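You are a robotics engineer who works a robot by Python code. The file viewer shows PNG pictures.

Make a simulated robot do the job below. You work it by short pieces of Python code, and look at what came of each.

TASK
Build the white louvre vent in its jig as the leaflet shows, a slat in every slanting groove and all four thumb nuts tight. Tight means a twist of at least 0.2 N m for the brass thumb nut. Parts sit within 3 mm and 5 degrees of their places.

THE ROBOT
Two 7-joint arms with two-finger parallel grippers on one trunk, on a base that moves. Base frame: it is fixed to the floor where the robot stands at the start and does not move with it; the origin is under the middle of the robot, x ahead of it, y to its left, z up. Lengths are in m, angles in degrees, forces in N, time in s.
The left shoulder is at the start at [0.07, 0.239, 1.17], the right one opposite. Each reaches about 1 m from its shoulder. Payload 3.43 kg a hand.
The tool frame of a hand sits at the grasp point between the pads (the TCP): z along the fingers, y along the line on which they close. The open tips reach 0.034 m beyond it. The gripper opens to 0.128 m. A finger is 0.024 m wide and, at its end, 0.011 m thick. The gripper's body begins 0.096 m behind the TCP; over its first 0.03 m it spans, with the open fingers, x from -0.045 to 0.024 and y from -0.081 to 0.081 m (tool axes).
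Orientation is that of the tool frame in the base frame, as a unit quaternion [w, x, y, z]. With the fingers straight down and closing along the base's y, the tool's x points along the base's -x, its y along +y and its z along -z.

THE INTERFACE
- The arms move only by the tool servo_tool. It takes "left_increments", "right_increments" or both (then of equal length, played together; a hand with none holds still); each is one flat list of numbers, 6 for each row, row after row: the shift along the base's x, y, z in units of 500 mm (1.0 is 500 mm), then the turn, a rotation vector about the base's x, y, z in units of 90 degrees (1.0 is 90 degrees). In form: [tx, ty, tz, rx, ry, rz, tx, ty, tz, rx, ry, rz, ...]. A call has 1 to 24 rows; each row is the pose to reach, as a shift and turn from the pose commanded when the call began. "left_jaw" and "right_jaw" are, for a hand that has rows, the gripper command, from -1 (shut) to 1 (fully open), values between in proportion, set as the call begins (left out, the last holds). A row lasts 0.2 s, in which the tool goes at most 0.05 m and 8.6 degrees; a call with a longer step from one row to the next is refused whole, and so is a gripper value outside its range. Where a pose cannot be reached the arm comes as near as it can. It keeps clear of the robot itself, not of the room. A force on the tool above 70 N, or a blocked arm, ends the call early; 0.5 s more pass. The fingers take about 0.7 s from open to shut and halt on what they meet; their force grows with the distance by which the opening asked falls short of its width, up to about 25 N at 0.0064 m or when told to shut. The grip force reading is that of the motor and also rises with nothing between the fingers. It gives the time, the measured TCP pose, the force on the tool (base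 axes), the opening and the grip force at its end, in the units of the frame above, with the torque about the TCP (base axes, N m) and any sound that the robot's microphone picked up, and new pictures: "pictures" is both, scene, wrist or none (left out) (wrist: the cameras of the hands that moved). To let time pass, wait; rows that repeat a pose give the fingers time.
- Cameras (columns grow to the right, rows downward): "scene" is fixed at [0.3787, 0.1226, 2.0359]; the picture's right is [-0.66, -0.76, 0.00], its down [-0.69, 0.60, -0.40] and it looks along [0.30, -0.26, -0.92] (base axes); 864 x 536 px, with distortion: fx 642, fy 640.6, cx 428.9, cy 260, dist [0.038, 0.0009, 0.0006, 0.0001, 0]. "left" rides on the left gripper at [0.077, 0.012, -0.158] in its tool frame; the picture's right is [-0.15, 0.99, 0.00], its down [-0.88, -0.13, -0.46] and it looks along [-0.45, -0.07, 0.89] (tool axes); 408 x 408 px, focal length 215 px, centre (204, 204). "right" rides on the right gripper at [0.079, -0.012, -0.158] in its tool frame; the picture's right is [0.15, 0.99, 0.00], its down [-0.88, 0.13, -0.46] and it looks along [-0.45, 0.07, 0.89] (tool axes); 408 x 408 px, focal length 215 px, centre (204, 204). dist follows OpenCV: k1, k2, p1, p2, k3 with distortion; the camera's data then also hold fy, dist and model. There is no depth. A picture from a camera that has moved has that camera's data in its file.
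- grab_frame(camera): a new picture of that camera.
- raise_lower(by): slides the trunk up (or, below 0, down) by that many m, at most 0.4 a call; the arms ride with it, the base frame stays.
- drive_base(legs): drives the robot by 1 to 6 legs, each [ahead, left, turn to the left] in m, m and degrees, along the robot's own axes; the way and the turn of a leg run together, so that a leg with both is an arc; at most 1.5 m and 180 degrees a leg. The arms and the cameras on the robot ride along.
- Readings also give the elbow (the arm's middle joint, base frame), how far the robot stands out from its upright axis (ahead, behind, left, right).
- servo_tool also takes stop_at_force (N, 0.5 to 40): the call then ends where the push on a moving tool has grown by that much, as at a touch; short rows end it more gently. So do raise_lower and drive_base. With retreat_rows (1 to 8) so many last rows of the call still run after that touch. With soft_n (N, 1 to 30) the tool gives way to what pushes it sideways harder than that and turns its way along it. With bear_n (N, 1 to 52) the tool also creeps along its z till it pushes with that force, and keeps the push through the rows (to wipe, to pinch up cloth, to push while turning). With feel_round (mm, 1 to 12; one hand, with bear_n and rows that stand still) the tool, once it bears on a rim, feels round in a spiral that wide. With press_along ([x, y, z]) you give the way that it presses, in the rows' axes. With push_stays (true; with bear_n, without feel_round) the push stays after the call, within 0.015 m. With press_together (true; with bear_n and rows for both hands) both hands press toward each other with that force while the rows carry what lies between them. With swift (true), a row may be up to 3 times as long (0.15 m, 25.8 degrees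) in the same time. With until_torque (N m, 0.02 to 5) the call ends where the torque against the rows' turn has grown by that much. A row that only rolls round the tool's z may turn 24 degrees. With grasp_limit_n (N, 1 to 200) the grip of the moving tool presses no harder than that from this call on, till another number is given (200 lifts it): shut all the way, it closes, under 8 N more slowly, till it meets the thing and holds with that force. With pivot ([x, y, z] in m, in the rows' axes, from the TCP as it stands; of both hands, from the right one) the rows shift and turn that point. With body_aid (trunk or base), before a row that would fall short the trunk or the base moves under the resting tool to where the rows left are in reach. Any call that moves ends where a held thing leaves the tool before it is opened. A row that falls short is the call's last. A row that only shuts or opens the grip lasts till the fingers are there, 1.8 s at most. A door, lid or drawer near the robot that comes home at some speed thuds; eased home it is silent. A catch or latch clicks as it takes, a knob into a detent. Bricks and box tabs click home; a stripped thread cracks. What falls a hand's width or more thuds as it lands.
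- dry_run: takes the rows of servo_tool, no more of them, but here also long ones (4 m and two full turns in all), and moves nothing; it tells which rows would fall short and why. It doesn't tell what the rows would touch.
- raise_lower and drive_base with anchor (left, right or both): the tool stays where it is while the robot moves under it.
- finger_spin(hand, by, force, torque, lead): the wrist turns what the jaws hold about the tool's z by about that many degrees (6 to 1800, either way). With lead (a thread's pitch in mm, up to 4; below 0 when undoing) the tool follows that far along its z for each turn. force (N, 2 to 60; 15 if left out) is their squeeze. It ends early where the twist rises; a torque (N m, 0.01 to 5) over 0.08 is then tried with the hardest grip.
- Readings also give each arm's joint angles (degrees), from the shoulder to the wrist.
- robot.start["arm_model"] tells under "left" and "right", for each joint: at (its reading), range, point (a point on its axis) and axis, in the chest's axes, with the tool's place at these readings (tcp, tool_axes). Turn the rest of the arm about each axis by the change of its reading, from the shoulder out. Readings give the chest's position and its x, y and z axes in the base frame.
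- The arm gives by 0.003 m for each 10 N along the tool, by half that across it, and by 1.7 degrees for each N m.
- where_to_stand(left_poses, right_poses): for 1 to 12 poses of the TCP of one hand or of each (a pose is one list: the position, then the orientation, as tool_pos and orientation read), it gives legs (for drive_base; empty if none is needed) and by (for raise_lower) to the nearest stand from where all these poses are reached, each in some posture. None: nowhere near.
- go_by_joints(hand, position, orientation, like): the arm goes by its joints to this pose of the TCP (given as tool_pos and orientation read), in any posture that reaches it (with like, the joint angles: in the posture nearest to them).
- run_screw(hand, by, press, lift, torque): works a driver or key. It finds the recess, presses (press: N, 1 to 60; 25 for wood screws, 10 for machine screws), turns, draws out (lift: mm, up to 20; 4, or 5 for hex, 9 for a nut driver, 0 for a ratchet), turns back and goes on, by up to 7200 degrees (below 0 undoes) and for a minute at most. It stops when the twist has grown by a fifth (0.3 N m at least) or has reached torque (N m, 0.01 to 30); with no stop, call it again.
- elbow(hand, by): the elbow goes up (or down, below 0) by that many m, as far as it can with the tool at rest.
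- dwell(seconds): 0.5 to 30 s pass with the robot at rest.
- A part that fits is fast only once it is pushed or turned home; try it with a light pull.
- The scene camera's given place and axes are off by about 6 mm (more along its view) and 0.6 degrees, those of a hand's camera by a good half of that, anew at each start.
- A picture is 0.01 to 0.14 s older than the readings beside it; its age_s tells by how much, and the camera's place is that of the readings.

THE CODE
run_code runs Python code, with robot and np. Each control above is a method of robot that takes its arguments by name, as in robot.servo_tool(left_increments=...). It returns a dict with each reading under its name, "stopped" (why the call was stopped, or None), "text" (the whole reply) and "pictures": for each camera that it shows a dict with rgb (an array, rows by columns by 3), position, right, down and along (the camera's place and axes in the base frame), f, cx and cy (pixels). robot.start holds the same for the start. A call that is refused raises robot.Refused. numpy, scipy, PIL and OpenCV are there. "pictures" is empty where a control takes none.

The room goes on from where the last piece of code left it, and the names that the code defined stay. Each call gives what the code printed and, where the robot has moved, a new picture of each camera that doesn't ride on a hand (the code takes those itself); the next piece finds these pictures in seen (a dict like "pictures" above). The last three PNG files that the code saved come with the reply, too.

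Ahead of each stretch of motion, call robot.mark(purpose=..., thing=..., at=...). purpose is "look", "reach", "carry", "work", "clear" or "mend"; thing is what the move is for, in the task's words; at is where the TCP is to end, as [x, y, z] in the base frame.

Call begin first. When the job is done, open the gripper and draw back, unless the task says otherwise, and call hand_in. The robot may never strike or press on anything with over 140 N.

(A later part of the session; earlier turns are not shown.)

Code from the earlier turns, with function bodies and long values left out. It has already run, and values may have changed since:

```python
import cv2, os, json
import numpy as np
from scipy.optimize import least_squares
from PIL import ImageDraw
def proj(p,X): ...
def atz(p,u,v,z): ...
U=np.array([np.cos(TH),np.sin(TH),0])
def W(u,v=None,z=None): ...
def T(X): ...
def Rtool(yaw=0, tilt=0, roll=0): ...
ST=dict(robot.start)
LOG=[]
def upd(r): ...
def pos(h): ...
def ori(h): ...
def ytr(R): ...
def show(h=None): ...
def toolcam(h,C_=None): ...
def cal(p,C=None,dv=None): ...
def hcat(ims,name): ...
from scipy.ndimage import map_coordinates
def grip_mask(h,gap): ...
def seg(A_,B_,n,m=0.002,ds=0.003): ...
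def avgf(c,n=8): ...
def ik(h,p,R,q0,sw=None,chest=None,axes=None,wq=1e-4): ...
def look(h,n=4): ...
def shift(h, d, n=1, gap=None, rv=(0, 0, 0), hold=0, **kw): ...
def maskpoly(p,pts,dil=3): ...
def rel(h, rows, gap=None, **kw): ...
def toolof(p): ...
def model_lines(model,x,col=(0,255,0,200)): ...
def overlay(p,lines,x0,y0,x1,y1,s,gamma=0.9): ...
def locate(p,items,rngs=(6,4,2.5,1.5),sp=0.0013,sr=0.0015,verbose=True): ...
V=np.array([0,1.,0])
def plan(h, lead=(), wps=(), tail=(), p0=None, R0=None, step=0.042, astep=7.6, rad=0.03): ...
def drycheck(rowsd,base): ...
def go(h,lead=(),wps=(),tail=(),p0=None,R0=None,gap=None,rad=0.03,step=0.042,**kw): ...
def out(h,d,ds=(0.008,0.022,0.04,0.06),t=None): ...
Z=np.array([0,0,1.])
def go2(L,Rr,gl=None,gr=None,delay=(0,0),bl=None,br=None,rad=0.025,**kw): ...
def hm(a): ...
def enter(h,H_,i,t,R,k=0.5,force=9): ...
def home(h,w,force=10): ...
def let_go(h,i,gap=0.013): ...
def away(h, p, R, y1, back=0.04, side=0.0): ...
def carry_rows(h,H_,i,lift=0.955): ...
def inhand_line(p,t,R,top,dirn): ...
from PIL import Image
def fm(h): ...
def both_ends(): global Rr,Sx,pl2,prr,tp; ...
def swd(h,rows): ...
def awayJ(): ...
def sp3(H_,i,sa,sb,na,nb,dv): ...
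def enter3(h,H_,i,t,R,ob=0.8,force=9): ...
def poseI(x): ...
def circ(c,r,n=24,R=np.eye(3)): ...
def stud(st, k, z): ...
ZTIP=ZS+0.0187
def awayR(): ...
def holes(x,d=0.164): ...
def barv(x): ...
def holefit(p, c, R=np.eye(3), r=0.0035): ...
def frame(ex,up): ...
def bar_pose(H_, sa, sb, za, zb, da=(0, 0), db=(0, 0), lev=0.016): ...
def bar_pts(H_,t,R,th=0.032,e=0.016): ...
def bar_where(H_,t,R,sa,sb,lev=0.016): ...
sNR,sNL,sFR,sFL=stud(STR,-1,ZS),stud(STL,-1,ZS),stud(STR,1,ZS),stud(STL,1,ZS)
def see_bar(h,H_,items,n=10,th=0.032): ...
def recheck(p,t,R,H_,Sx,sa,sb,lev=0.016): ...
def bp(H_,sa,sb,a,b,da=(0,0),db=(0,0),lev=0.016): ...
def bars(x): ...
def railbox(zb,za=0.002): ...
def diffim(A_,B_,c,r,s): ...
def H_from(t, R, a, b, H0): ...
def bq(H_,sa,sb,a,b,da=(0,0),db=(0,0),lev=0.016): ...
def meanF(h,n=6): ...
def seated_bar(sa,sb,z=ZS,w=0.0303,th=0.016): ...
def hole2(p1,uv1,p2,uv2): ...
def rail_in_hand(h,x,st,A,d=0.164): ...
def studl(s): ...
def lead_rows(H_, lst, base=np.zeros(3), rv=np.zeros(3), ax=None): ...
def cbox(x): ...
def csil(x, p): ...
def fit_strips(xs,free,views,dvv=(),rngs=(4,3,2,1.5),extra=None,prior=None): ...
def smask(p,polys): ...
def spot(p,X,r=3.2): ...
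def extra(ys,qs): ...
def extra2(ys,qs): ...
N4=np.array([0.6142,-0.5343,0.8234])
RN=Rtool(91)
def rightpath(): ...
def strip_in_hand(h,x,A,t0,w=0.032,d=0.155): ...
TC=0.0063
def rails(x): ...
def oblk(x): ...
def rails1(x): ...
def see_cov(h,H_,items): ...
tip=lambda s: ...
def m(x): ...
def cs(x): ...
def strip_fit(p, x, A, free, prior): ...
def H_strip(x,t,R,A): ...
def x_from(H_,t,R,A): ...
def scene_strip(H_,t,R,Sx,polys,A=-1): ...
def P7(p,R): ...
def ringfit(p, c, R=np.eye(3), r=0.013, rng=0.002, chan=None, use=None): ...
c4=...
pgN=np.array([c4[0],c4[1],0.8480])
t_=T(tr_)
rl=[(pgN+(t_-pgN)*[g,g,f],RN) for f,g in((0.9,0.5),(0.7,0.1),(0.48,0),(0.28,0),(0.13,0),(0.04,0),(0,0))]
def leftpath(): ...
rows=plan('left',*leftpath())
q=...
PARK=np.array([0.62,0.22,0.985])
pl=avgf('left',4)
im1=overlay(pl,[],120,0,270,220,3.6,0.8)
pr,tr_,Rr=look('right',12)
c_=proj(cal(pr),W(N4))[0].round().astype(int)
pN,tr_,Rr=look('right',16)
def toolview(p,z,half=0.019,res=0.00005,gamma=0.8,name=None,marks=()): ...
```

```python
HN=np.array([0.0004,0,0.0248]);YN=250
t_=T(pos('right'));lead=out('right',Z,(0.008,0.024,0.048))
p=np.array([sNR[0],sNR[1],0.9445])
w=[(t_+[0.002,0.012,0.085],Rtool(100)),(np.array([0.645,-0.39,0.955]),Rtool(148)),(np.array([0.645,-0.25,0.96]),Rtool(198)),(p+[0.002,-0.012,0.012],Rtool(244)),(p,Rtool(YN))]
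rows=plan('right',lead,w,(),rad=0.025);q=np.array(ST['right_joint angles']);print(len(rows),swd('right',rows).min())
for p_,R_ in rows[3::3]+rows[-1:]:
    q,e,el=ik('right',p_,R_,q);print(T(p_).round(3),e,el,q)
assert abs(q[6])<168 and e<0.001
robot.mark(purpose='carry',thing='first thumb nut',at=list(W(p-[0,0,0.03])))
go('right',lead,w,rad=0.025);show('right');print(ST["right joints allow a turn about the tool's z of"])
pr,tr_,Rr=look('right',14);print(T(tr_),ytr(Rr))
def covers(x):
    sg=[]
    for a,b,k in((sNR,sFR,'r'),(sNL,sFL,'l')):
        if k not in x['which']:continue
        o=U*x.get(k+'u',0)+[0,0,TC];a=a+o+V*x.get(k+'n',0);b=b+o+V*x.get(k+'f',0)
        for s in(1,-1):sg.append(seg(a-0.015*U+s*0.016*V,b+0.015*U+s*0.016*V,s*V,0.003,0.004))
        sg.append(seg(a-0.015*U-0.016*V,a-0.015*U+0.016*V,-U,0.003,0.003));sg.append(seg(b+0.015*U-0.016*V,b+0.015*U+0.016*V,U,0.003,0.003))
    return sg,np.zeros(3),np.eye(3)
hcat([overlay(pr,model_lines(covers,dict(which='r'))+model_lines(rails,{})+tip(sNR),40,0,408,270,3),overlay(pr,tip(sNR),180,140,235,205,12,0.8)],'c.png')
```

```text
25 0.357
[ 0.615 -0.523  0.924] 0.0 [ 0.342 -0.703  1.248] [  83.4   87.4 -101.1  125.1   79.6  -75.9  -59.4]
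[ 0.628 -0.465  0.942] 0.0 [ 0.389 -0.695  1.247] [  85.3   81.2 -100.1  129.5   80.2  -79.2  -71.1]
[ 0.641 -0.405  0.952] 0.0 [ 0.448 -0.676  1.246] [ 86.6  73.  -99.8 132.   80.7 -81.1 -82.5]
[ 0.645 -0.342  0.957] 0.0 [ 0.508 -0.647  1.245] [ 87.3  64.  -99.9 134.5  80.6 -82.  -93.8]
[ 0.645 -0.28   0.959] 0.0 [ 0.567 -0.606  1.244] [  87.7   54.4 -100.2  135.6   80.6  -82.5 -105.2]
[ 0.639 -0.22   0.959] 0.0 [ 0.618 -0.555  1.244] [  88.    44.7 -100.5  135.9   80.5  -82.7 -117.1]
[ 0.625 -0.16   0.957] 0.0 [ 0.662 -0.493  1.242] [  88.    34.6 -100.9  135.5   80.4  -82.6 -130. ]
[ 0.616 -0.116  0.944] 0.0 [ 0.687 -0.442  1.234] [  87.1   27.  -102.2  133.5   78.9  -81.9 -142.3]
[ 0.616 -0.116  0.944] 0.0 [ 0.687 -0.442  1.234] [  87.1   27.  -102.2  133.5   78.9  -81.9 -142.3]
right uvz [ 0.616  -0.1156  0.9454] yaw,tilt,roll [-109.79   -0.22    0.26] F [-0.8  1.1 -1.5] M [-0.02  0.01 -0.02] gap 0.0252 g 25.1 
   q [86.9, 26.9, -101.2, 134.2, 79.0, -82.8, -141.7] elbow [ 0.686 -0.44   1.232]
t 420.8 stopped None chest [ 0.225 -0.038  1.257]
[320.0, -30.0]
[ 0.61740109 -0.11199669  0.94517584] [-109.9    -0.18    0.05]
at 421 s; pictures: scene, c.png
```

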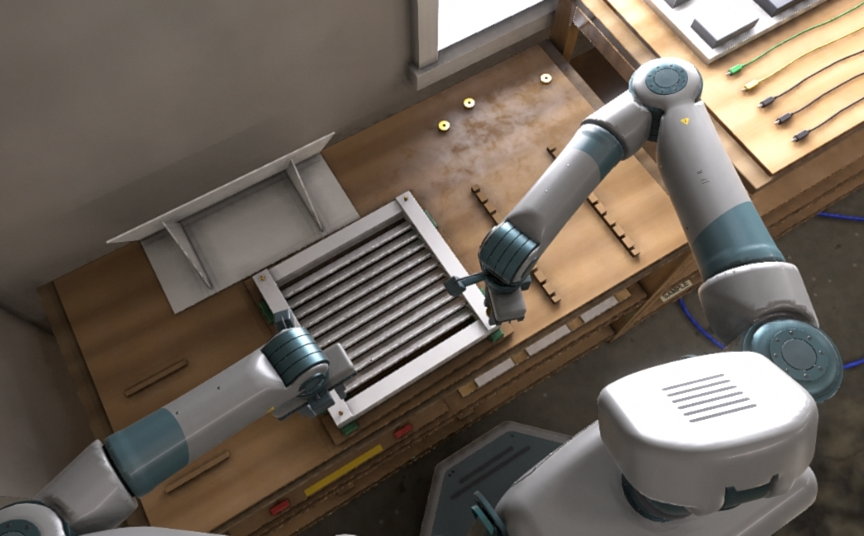

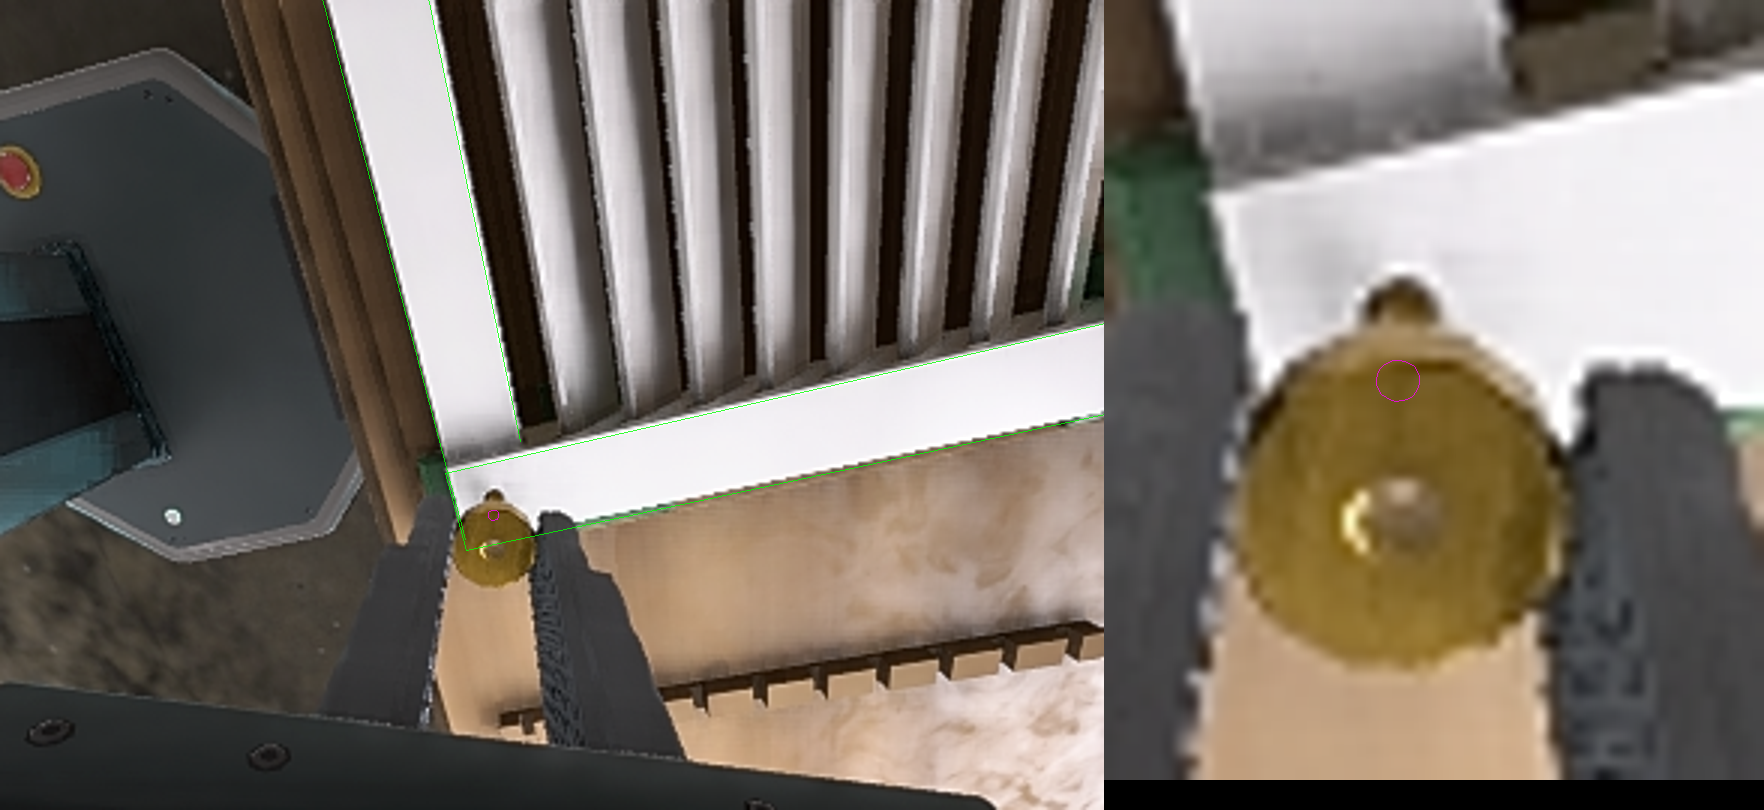

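```python
def nutmask(p):
    t,R=toolof(p);a=np.linspace(0,2*np.pi,16);pts=np.vstack([np.stack([0.0135*np.cos(a),0.0135*np.sin(a),np.full(16,z)],1) for z in(0.023,0.035)]);return maskpoly(p,T(t+pts@R.T),2)
def pick(model,idx): 
    def m(x): sg,o,R=model(x);return [sg[k] for k in idx],o,R
    return m
pr['mask']=grip_mask('right',0.0252)|nutmask(pr);pr['dv']=np.zeros(6)
def locate0(p,items,d0=(0,0,0),**kw):
    # like locate, from a first guess of the shift
    p['position']=p['position']+W(np.array(d0,float));return locate(p,items,**kw)
tr_,Rr=locate(pr,[(pick(rails,[0]),{}),(pick(covers,[0,1]),dict(which='r'))],sp=0.002);print(T(tr_),ytr(Rr))
def nut_where(t,R,s,hn=None,h=0.0142):
    hn=HN if hn is None else hn;c=T(t+R@(hn+[0,0,h]));d=c-s;print('nut foot off the stud: dU %.1f dV %.1f, over the tip %.1f mm'%(d@U*1e3,d@V*1e3,(c[2]-ZTIP)*1e3));return d
nut_where(tr_,Rr,sNR)
hcat([overlay(pr,model_lines(covers,dict(which='r'))+model_lines(rails,{})+tip(sNR)+[(circ(sNR+[0,0,TC],0.0037),(255,0,0,200))],180,140,235,205,13,1.2),overlay(pr,model_lines(covers,dict(which='r')),300,100,408,170,8,1.5)],'d.png')
```

```text
view shift mm [-0.6 -1.4  1.2] deg [-0.01  0.01  0.26] bias -0.04 n [29, 102] med 0.11
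[ 0.61714799 -0.11344012  0.94634403] [-109.63   -0.19    0.05]
nut foot off the stud: dU 0.8 dV 2.5, over the tip 30.9 mm
at 421 s; pictures: d.png
```

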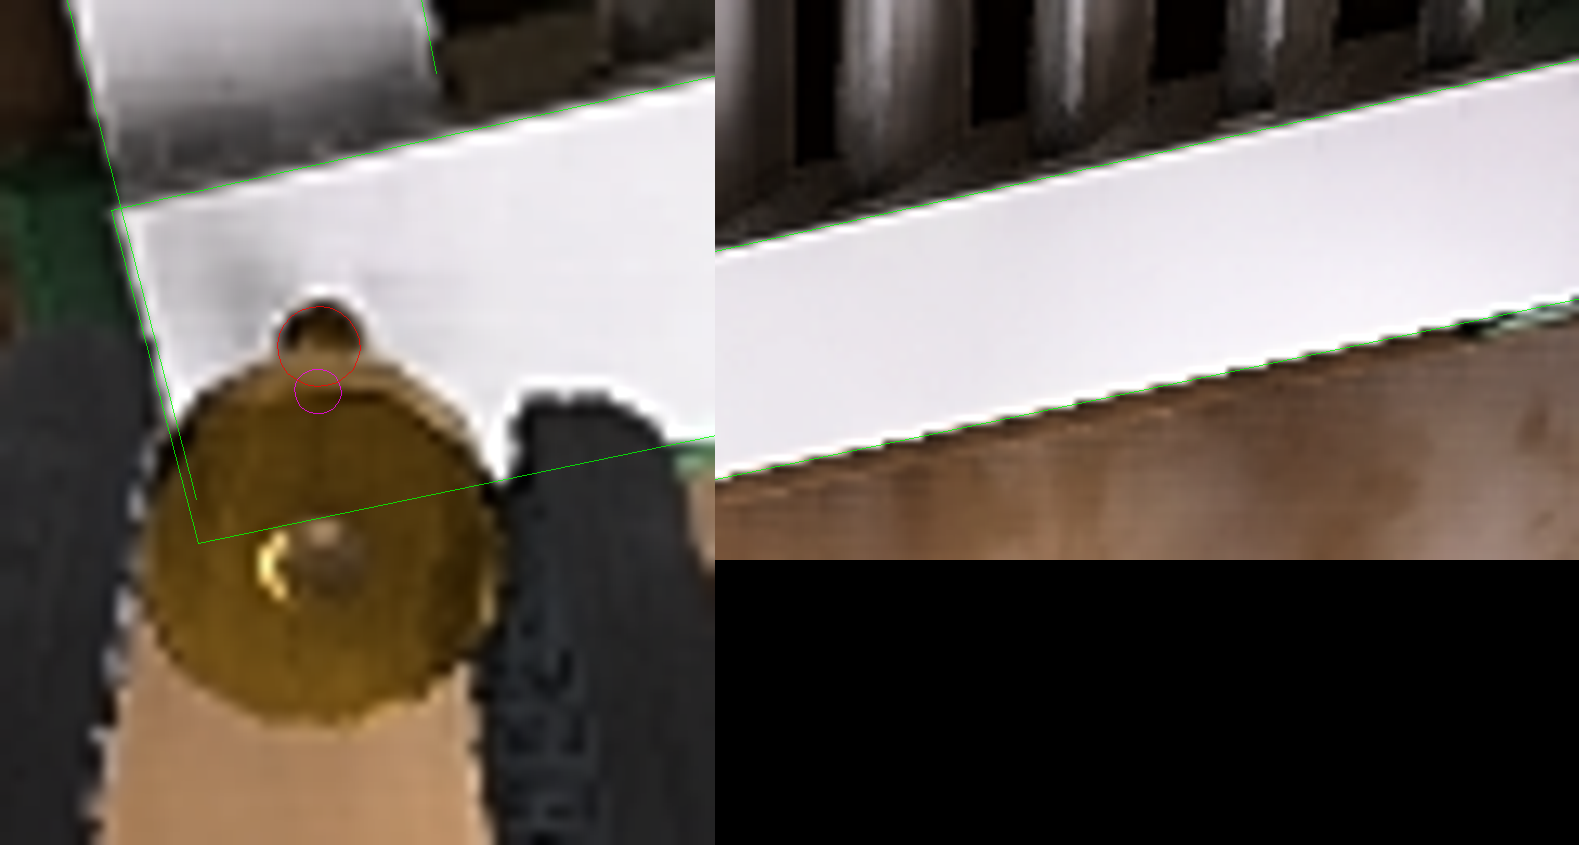

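```python
d0=-0.0006*U-0.0021*V
rel('right',[(d0*g+[0,0,-z/1e3],(0,0,0)) for z,g in((5,0.6),(13,1),(21,1),(26.5,1))],stop_at_force=3);show('right')
pr,tr_,Rr=look('right',14);pr['mask']=grip_mask('right',0.0252)|nutmask(pr)
tr_,Rr=locate(pr,[(pick(rails,[0]),{}),(pick(covers,[0,1]),dict(which='r'))],sp=0.002);print(T(tr_),ytr(Rr));nut_where(tr_,Rr,sNR)
overlay(pr,model_lines(covers,dict(which='r'))+model_lines(rails,{})+tip(sNR),140,100,300,220,7,1.1).save('c.png')
```

```text
right uvz [ 0.6155 -0.117   0.9179] yaw,tilt,roll [-109.79   -0.22    0.26] F [-0.  -0.3 -0.4] M [ 0.03 -0.01  0.01] gap 0.0252 g 25.4 
   q [84.2, 27.2, -103.4, 133.3, 75.0, -81.9, -142.2] elbow [ 0.684 -0.441  1.212]
t 422.5 stopped None chest [ 0.225 -0.038  1.257]
view shift mm [-0.8 -1.4  1.4] deg [-0.01  0.03  0.16] bias -0.05 n [26, 89] med 0.09
[ 0.61692426 -0.11646175  0.91973234] [-109.66   -0.2     0.06]
nut foot off the stud: dU 0.5 dV -0.6, over the tip 4.3 mm
at 423 s; pictures: scene, c.png
```

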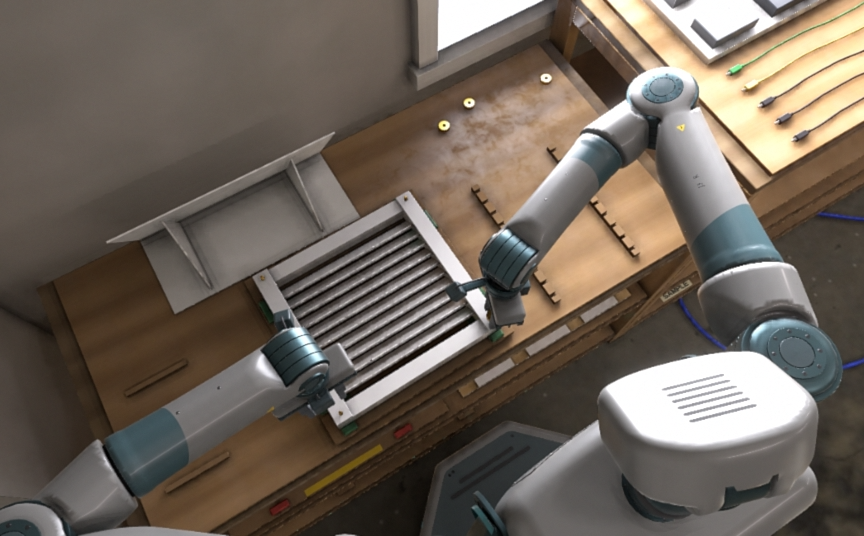

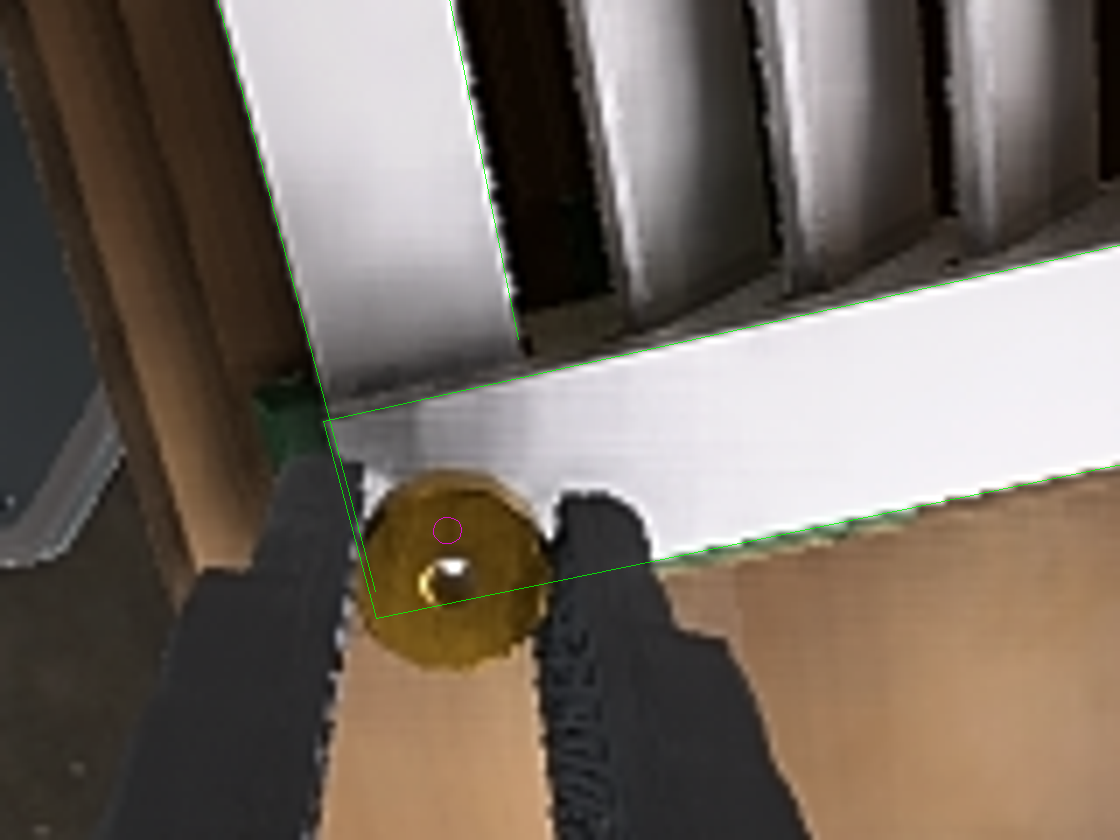

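```python
robot.mark(purpose='work',thing='first thumb nut onto its stud',at=list(W(np.array([sNR[0],sNR[1],0.903]))))
d0=-0.0003*U+0.0009*V
rel('right',[(d0+[0,0,-z/1e3],(0,0,0)) for z in(1,2.5,4,5.5,7,8.5,10,11.5)],stop_at_force=3);show('right')
def nutlook(s,rl,cv,name='c.png',n=10,which='r'):
    p,t,R=look('right',n);p['mask']=grip_mask('right',ST['right_finger_gap'])|nutmask(p)
    t,R=locate(p,[(pick(rails,rl),{}),(pick(covers,cv),dict(which=which))],sp=0.002);print(T(t).round(4),ytr(R));nut_where(t,R,s)
    hcat([overlay(p,model_lines(covers,dict(which=which))+model_lines(rails,{})+tip(s),140,110,270,220,7,1.1),toolview(p,0.0248)],name);return p,t,R
pr,tr_,Rr=nutlook(sNR,[0],[0,1],'d.png')
```

```text
>> ["stopped in row 8 (right hand): the force on the tool changed by as much as was asked; the commanded pose now lies on the row's line, as far along as the tool got"]
right uvz [ 0.616  -0.1161  0.9088] yaw,tilt,roll [-109.79   -0.22    0.26] F [-0.6  1.7  0.2] M [ 0.03 -0.    0.  ] gap 0.0252 g 24.9 
   q [83.2, 26.9, -104.0, 132.7, 73.7, -81.5, -142.3] elbow [ 0.683 -0.441  1.202]
t 424.9 stopped stopped in row 8 (right hand): the force on the tool changed by as much as was asked; the commanded pose now lies on the row's line, as far along as the tool got chest [ 0.225 -0.037  1.257]
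view shift mm [ 1.2 -0.2  1.8] deg [ 0.01 -0.03  0.13] bias -0.06 n [24, 81] med 0.09
[ 0.6174 -0.1148  0.9099] [-109.65   -0.21    0.14]
nut foot off the stud: dU 0.9 dV 1.2, over the tip -5.5 mm
at 425 s; pictures: scene, d.png
```

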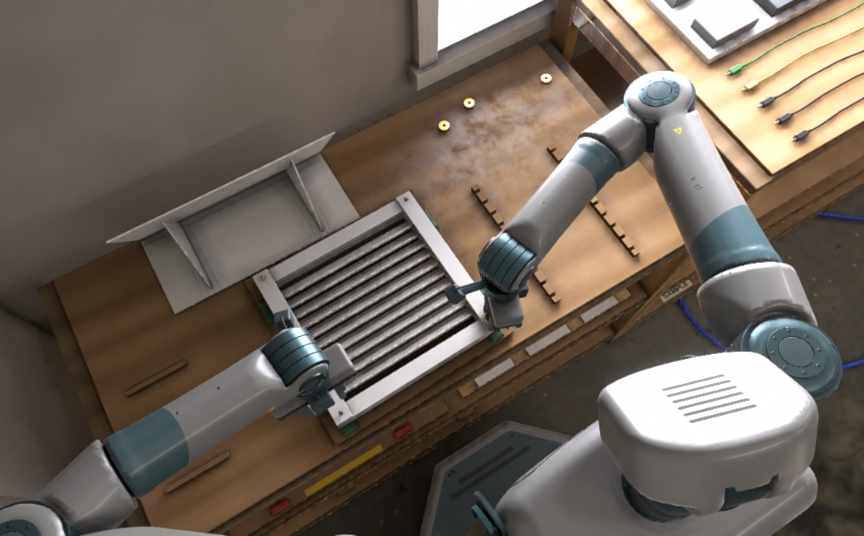

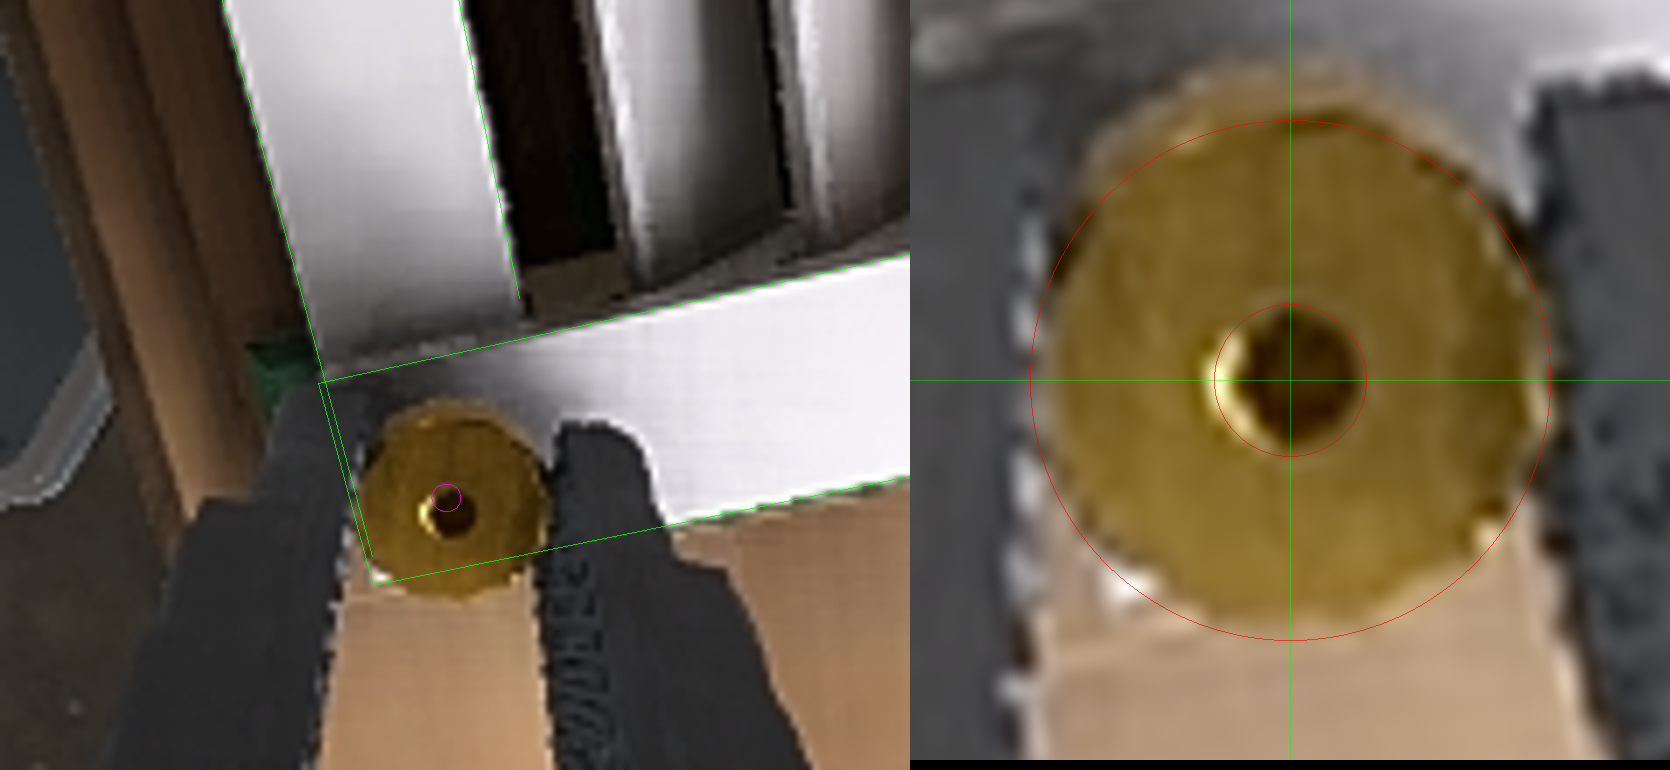

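```python
def roll(h,angles,shift_=np.zeros(3),dz=None,**kw):
    z=T(ori(h)[:,2]);return rel(h,[(shift_+(z*dz*a/360 if dz else 0),z*a) for a in angles],**kw)
robot.mark(purpose='work',thing='first thumb nut: screw it down',at=list(W(np.array([sNR[0],sNR[1],0.903]))))
z0=pos('right')[2]
r=roll('right',[6,14]+list(np.arange(34,296,20)),shift_=0.0002*V,bear_n=3,until_torque=0.15);show('right');print(r['text']);print('sank',(z0-pos('right')[2])*1e3)
pr=avgf('right',8);hcat([overlay(pr,[],60,40,360,260,3.4),toolview(pr,0.0248)],'c.png')
```

```text
right uvz [ 0.6165 -0.1165  0.9069] yaw,tilt,roll [-43.79   0.32   0.26] F [1.  3.  1.7] M [ 0.02 -0.01  0.01] gap 0.0252 g 25.2 
   q [51.8, 25.2, -68.9, 132.9, 64.7, -113.8, 139.6] elbow [ 0.614 -0.431  1.02 ]
t 429.3 stopped None chest [ 0.225 -0.037  1.257]
clock: 429.3
left_tool_pos: [0.6493, 0.1155, 0.9833]
left_orientation: [0.0, 0.997, -0.073, 0.001]
left_contact_force: [0.0, -0.5, 0.0]
left_moment: [-0.01, 0.0, -0.02]
left_finger_gap: 0.0469
left_grasp_force: 0.0
left_joint angles: [100.9, 57.1, -111.3, 140.9, -96.0, 77.8, 84.4]
left_elbow: [0.6267, 0.4435, 1.2949]
right_tool_pos: [0.5881, -0.2187, 0.9069]
right_orientation: [0.002, 0.45, 0.893, 0.003]
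right_contact_force: [1.5, 2.8, 1.7]
right_moment: [0.02, -0.01, 0.01]
right_finger_gap: 0.0252
right_grasp_force: 25.2
right_joint angles: [51.8, 25.2, -68.9, 132.9, 64.7, -113.8, 139.6]
right_elbow: [0.5327, -0.5283, 1.0197]
right joints allow a turn about the tool's z of: [30.0, -330.0]
trunk travel left (down, up): [-0.739, 0.201]
robot x, y, heading: [0.2129, -0.0745, -9.6]
stands out: [0.501, 0.299, 0.661, 0.47]
chest position: [0.2154, -0.0744, 1.2574]
chest axes: [[0.9862, -0.1656, -0.0036], [0.1656, 0.9862, -0.0012], [0.0037, 0.0006, 1.0]]
sank 1.9000000000000128
at 429 s; pictures: scene, c.png
```

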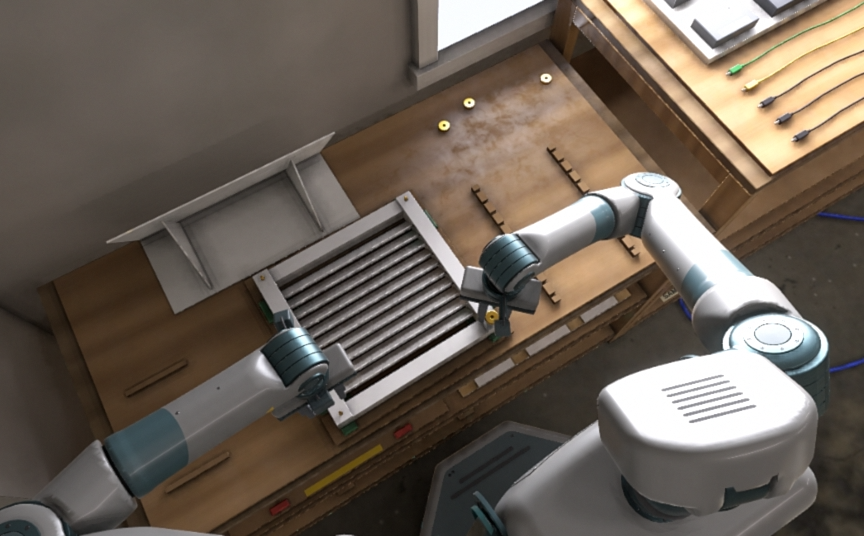

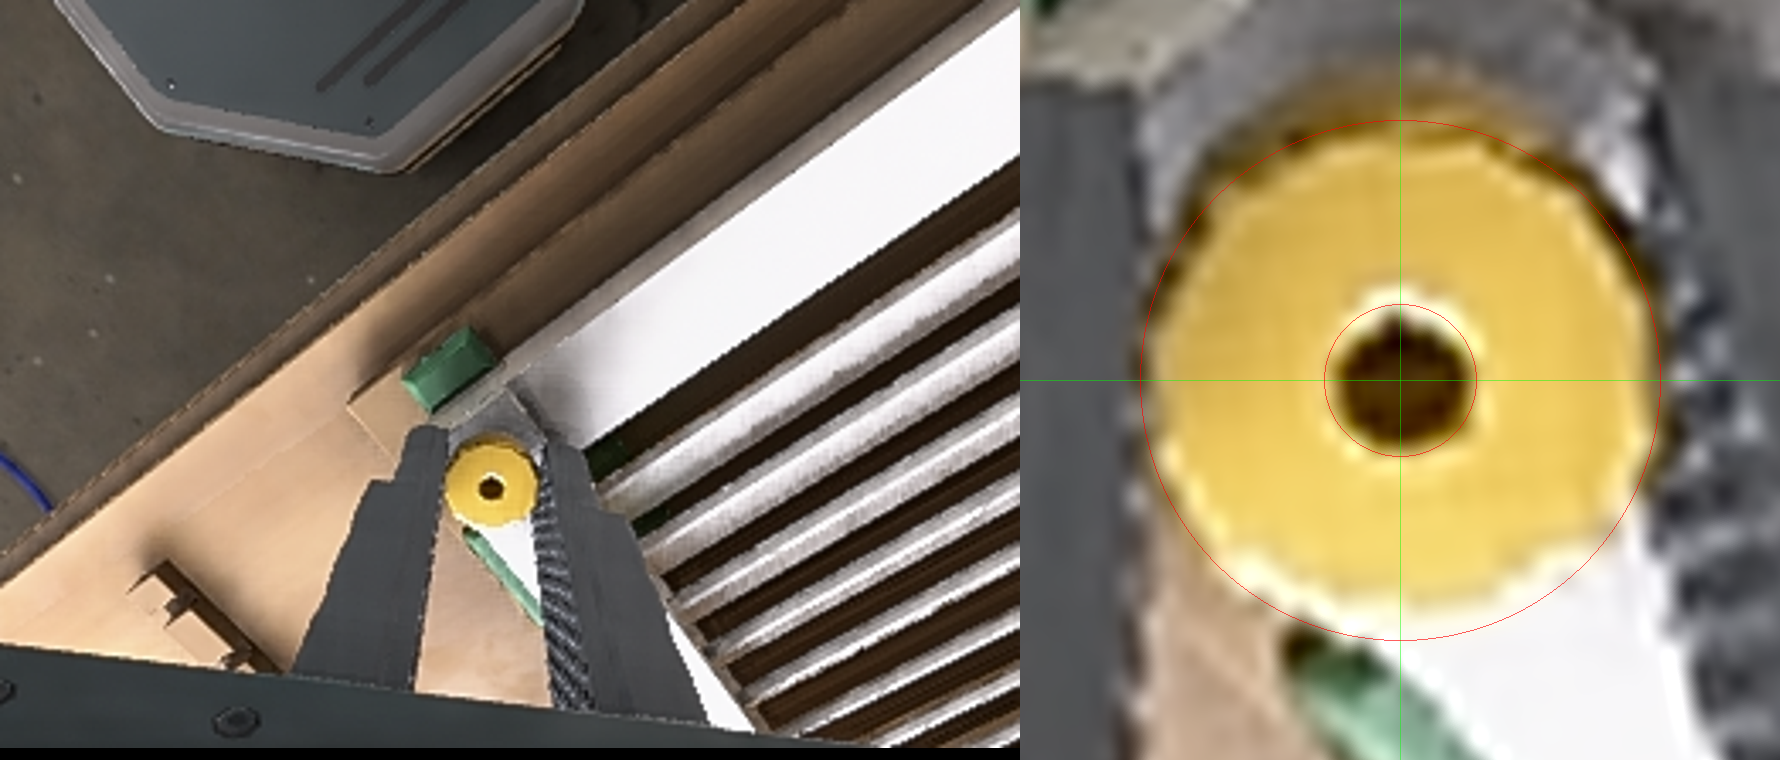

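```python
shift('right',(0.0001,0.0004,0.0004),gap=0.034)
r=roll('right',-np.array([20,43,66,89,112,135,158,180,200]));show('right')
pr,tr_,Rr=look('right',10);hcat([overlay(pr,[],60,40,360,260,3.4),toolview(pr,0.0248)],'d.png');print(T(tr_))
```

```text
right uvz [ 0.6159 -0.1161  0.9065] yaw,tilt,roll [156.24   0.26   0.2 ] F [-0.2  1.1 -0.5] M [-0.01 -0.02 -0.01] gap 0.0343 g 0.1 
   q [80.8, 27.3, -101.6, 132.8, 72.8, -84.1, -48.9] elbow [ 0.68  -0.448  1.188]
t 433.5 stopped None chest [ 0.225 -0.038  1.257]
[ 0.61852172 -0.11542223  0.90645794]
at 433 s; pictures: scene, d.png
```

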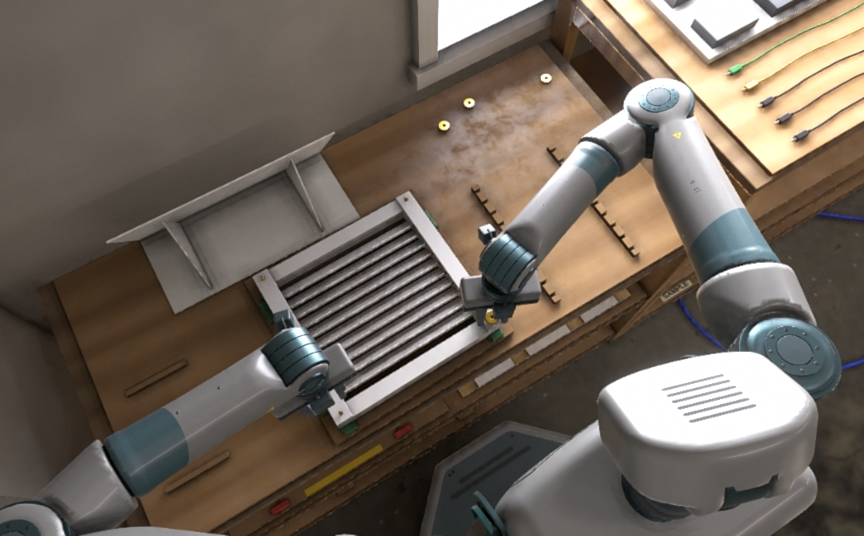

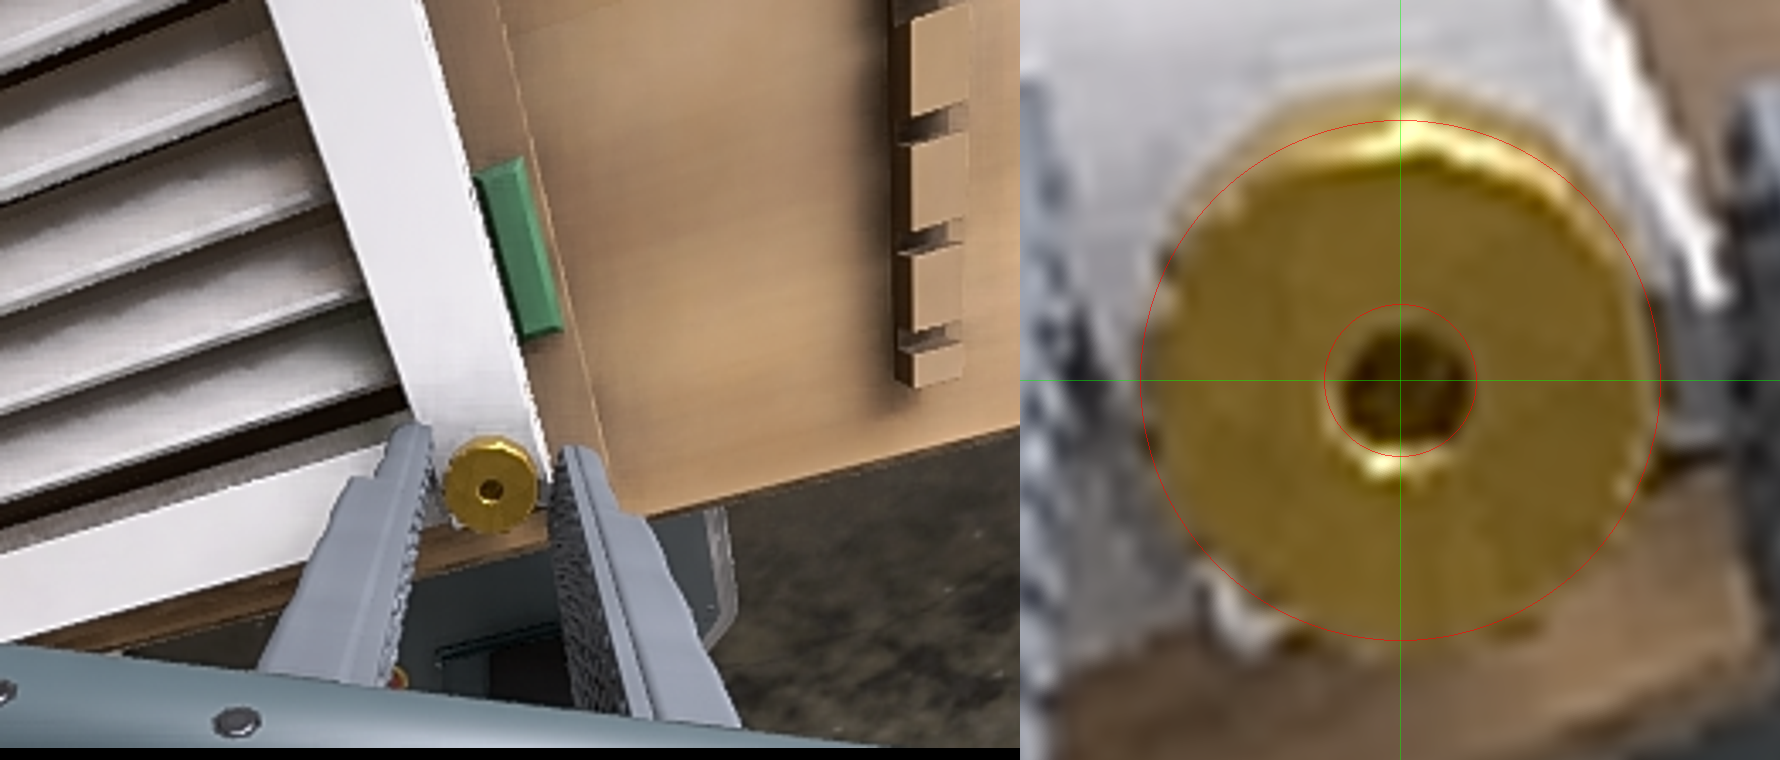

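```python
def spin(by,lead=1.0,force=12,torque=0.32):
    z0=pos('right')[2];t0=ST['clock'];r=upd(robot.finger_spin(hand='right',by=by,force=force,torque=torque,lead=lead));LOG.append(('spin',r['text']))
    print([l for l in r['text'].split('\n') if not any(l.startswith(x) for x in('clock','left_','right_','left joints','trunk travel','robot x','stands out','chest'))]);show('right');print('tool sank %.1f mm in %.1f s'%((z0-pos('right')[2])*1e3,ST['clock']-t0));return r
spin(1080)
pr,tr_,Rr=look('right',10);hcat([overlay(pr,[],60,40,360,260,3.4),toolview(pr,0.0248)],'c.png');print(T(tr_))
```

```text
['fingers rolled: 1080.0', 'strokes: 7']
right uvz [ 0.6169 -0.115   0.9053] yaw,tilt,roll [-23.77   0.31  -0.27] F [0.1 0.6 0.3] M [-0.03 -0.01  0.  ] gap 0.041 g 0.0 
   q [51.1, 24.7, -68.6, 132.5, 63.7, -114.7, 119.2] elbow [ 0.61  -0.43   1.018]
t 494.3 stopped None chest [ 0.225 -0.037  1.258]
tool sank 1.2 mm in 60.8 s
[ 0.61520652 -0.11402485  0.90488983]
at 494 s; pictures: scene, c.png
```

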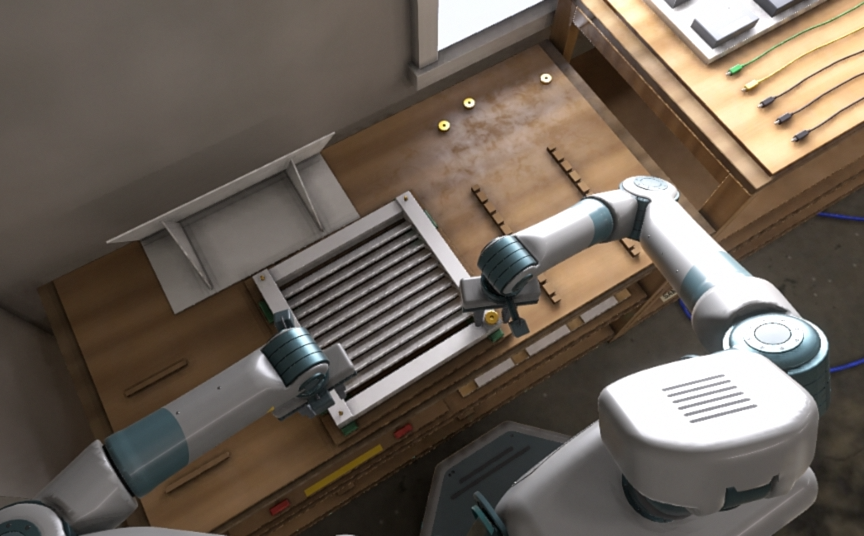

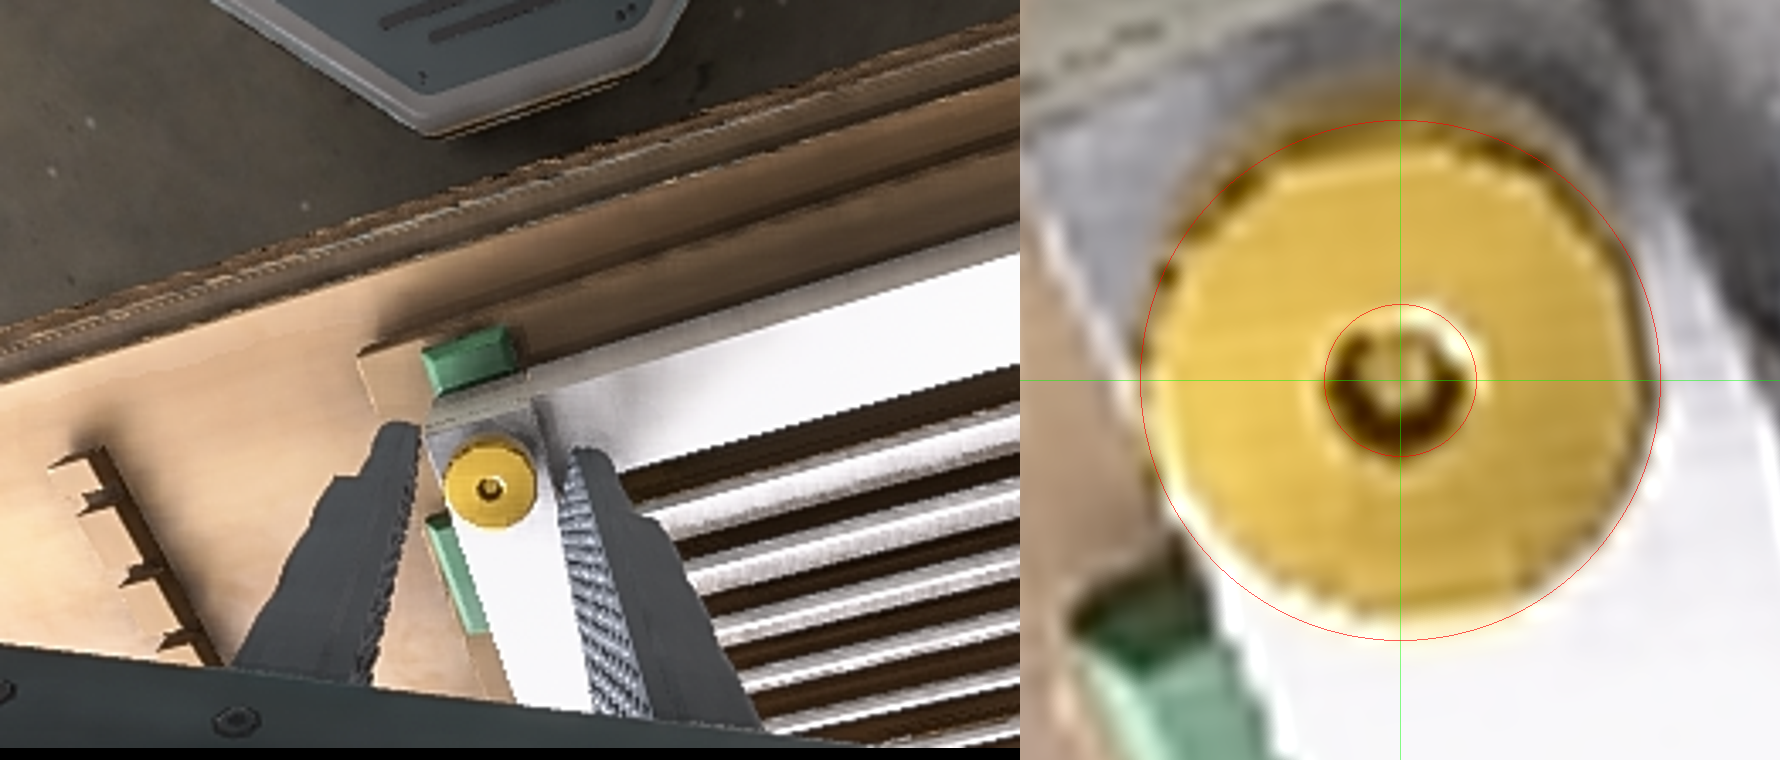

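```python
print(LOG[-1][1])
pr['mask']=grip_mask('right',0.041)|nutmask(pr)
tr_,Rr=locate(pr,[(pick(rails,[1]),{}),(pick(covers,[0,1]),dict(which='r'))],sp=0.002);print(T(tr_).round(4),ytr(Rr));nut_where(tr_,Rr,sNR)
overlay(pr,model_lines(covers,dict(which='r'))+model_lines(rails,{})+tip(sNR),150,130,270,240,8,1.1).save('d.png')
```

```text
clock: 494.3
left_tool_pos: [0.6491, 0.1152, 0.9833]
left_orientation: [0.0, 0.997, -0.074, 0.001]
left_contact_force: [-0.9, -0.5, -0.1]
left_mean force: [0.22, -0.03, -0.23]
left_moment: [0.0, -0.01, 0.02]
left_finger_gap: 0.0469
left_grasp_force: 0.0
left_joint angles: [100.9, 57.1, -111.3, 140.9, -96.0, 77.8, 84.4]
left_elbow: [0.6267, 0.4435, 1.2949]
right_tool_pos: [0.5887, -0.2173, 0.9053]
right_orientation: [0.003, 0.288, 0.958, -0.002]
right_contact_force: [0.2, 0.6, 0.3]
right_mean force: [0.08, -0.03, -0.11]
right_moment: [-0.03, 0.0, 0.0]
right_finger_gap: 0.041
right_grasp_force: 0.0
right_joint angles: [51.1, 24.7, -68.6, 132.5, 63.7, -114.7, 119.2]
right_elbow: [0.5292, -0.5266, 1.0178]
trunk travel left (down, up): [-0.738, 0.202]
robot x, y, heading: [0.2129, -0.0745, -9.6]
stands out: [0.501, 0.299, 0.661, 0.467]
chest position: [0.2152, -0.0748, 1.2575]
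chest axes: [[0.9862, -0.1656, -0.0034], [0.1656, 0.9862, -0.0009], [0.0035, 0.0003, 1.0]]
fingers rolled: 1080.0
strokes: 7
view shift mm [ 1.7 -1.4 -1.4] deg [-0.02 -0.    0.08] bias 0.21 n [29, 21] med 0.15
[ 0.6169 -0.1153  0.9035] [-23.83   0.43  -0.33]
nut foot off the stud: dU 0.4 dV 0.1, over the tip -11.9 mm
at 494 s; pictures: d.png
```

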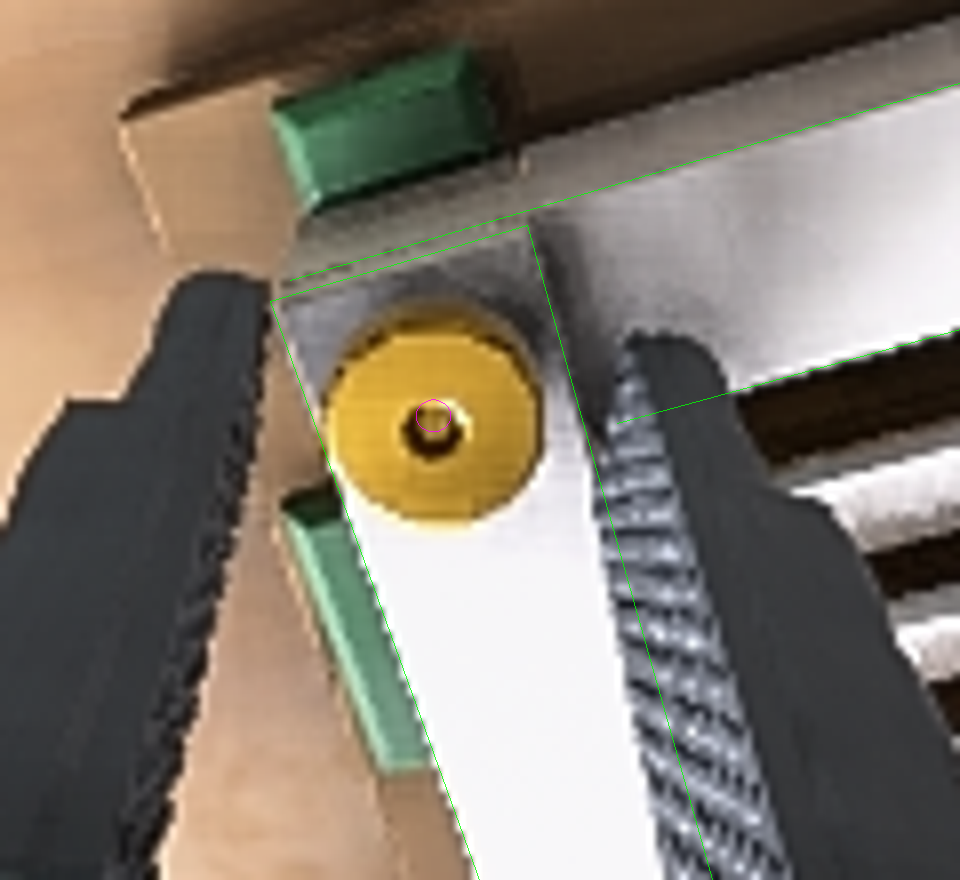

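```python
spin(900)
pr,tr_,Rr=look('right',10);hcat([overlay(pr,[],60,40,360,260,3.4),toolview(pr,0.0248)],'c.png');print(T(tr_))
```

```text
['fingers rolled: 119.0', 'strokes: 3', 'stopped: the twist at the wrist rose to the torque asked for']
right uvz [ 0.6169 -0.1156  0.9066] yaw,tilt,roll [41.86  0.2  -0.16] F [ 0.9 -1.1 -0.1] M [0.01 0.05 0.01] gap 0.0415 g 0.1 
   q [60.4, 27.2, -78.9, 132.5, 67.8, -105.0, 58.0] elbow [ 0.641 -0.447  1.071]
t 517.6 stopped the twist at the wrist rose to the torque asked for chest [ 0.225 -0.038  1.258]
tool sank -1.3 mm in 23.3 s
[ 0.61714977 -0.11571116  0.90508997]
at 518 s; pictures: scene, c.png
```

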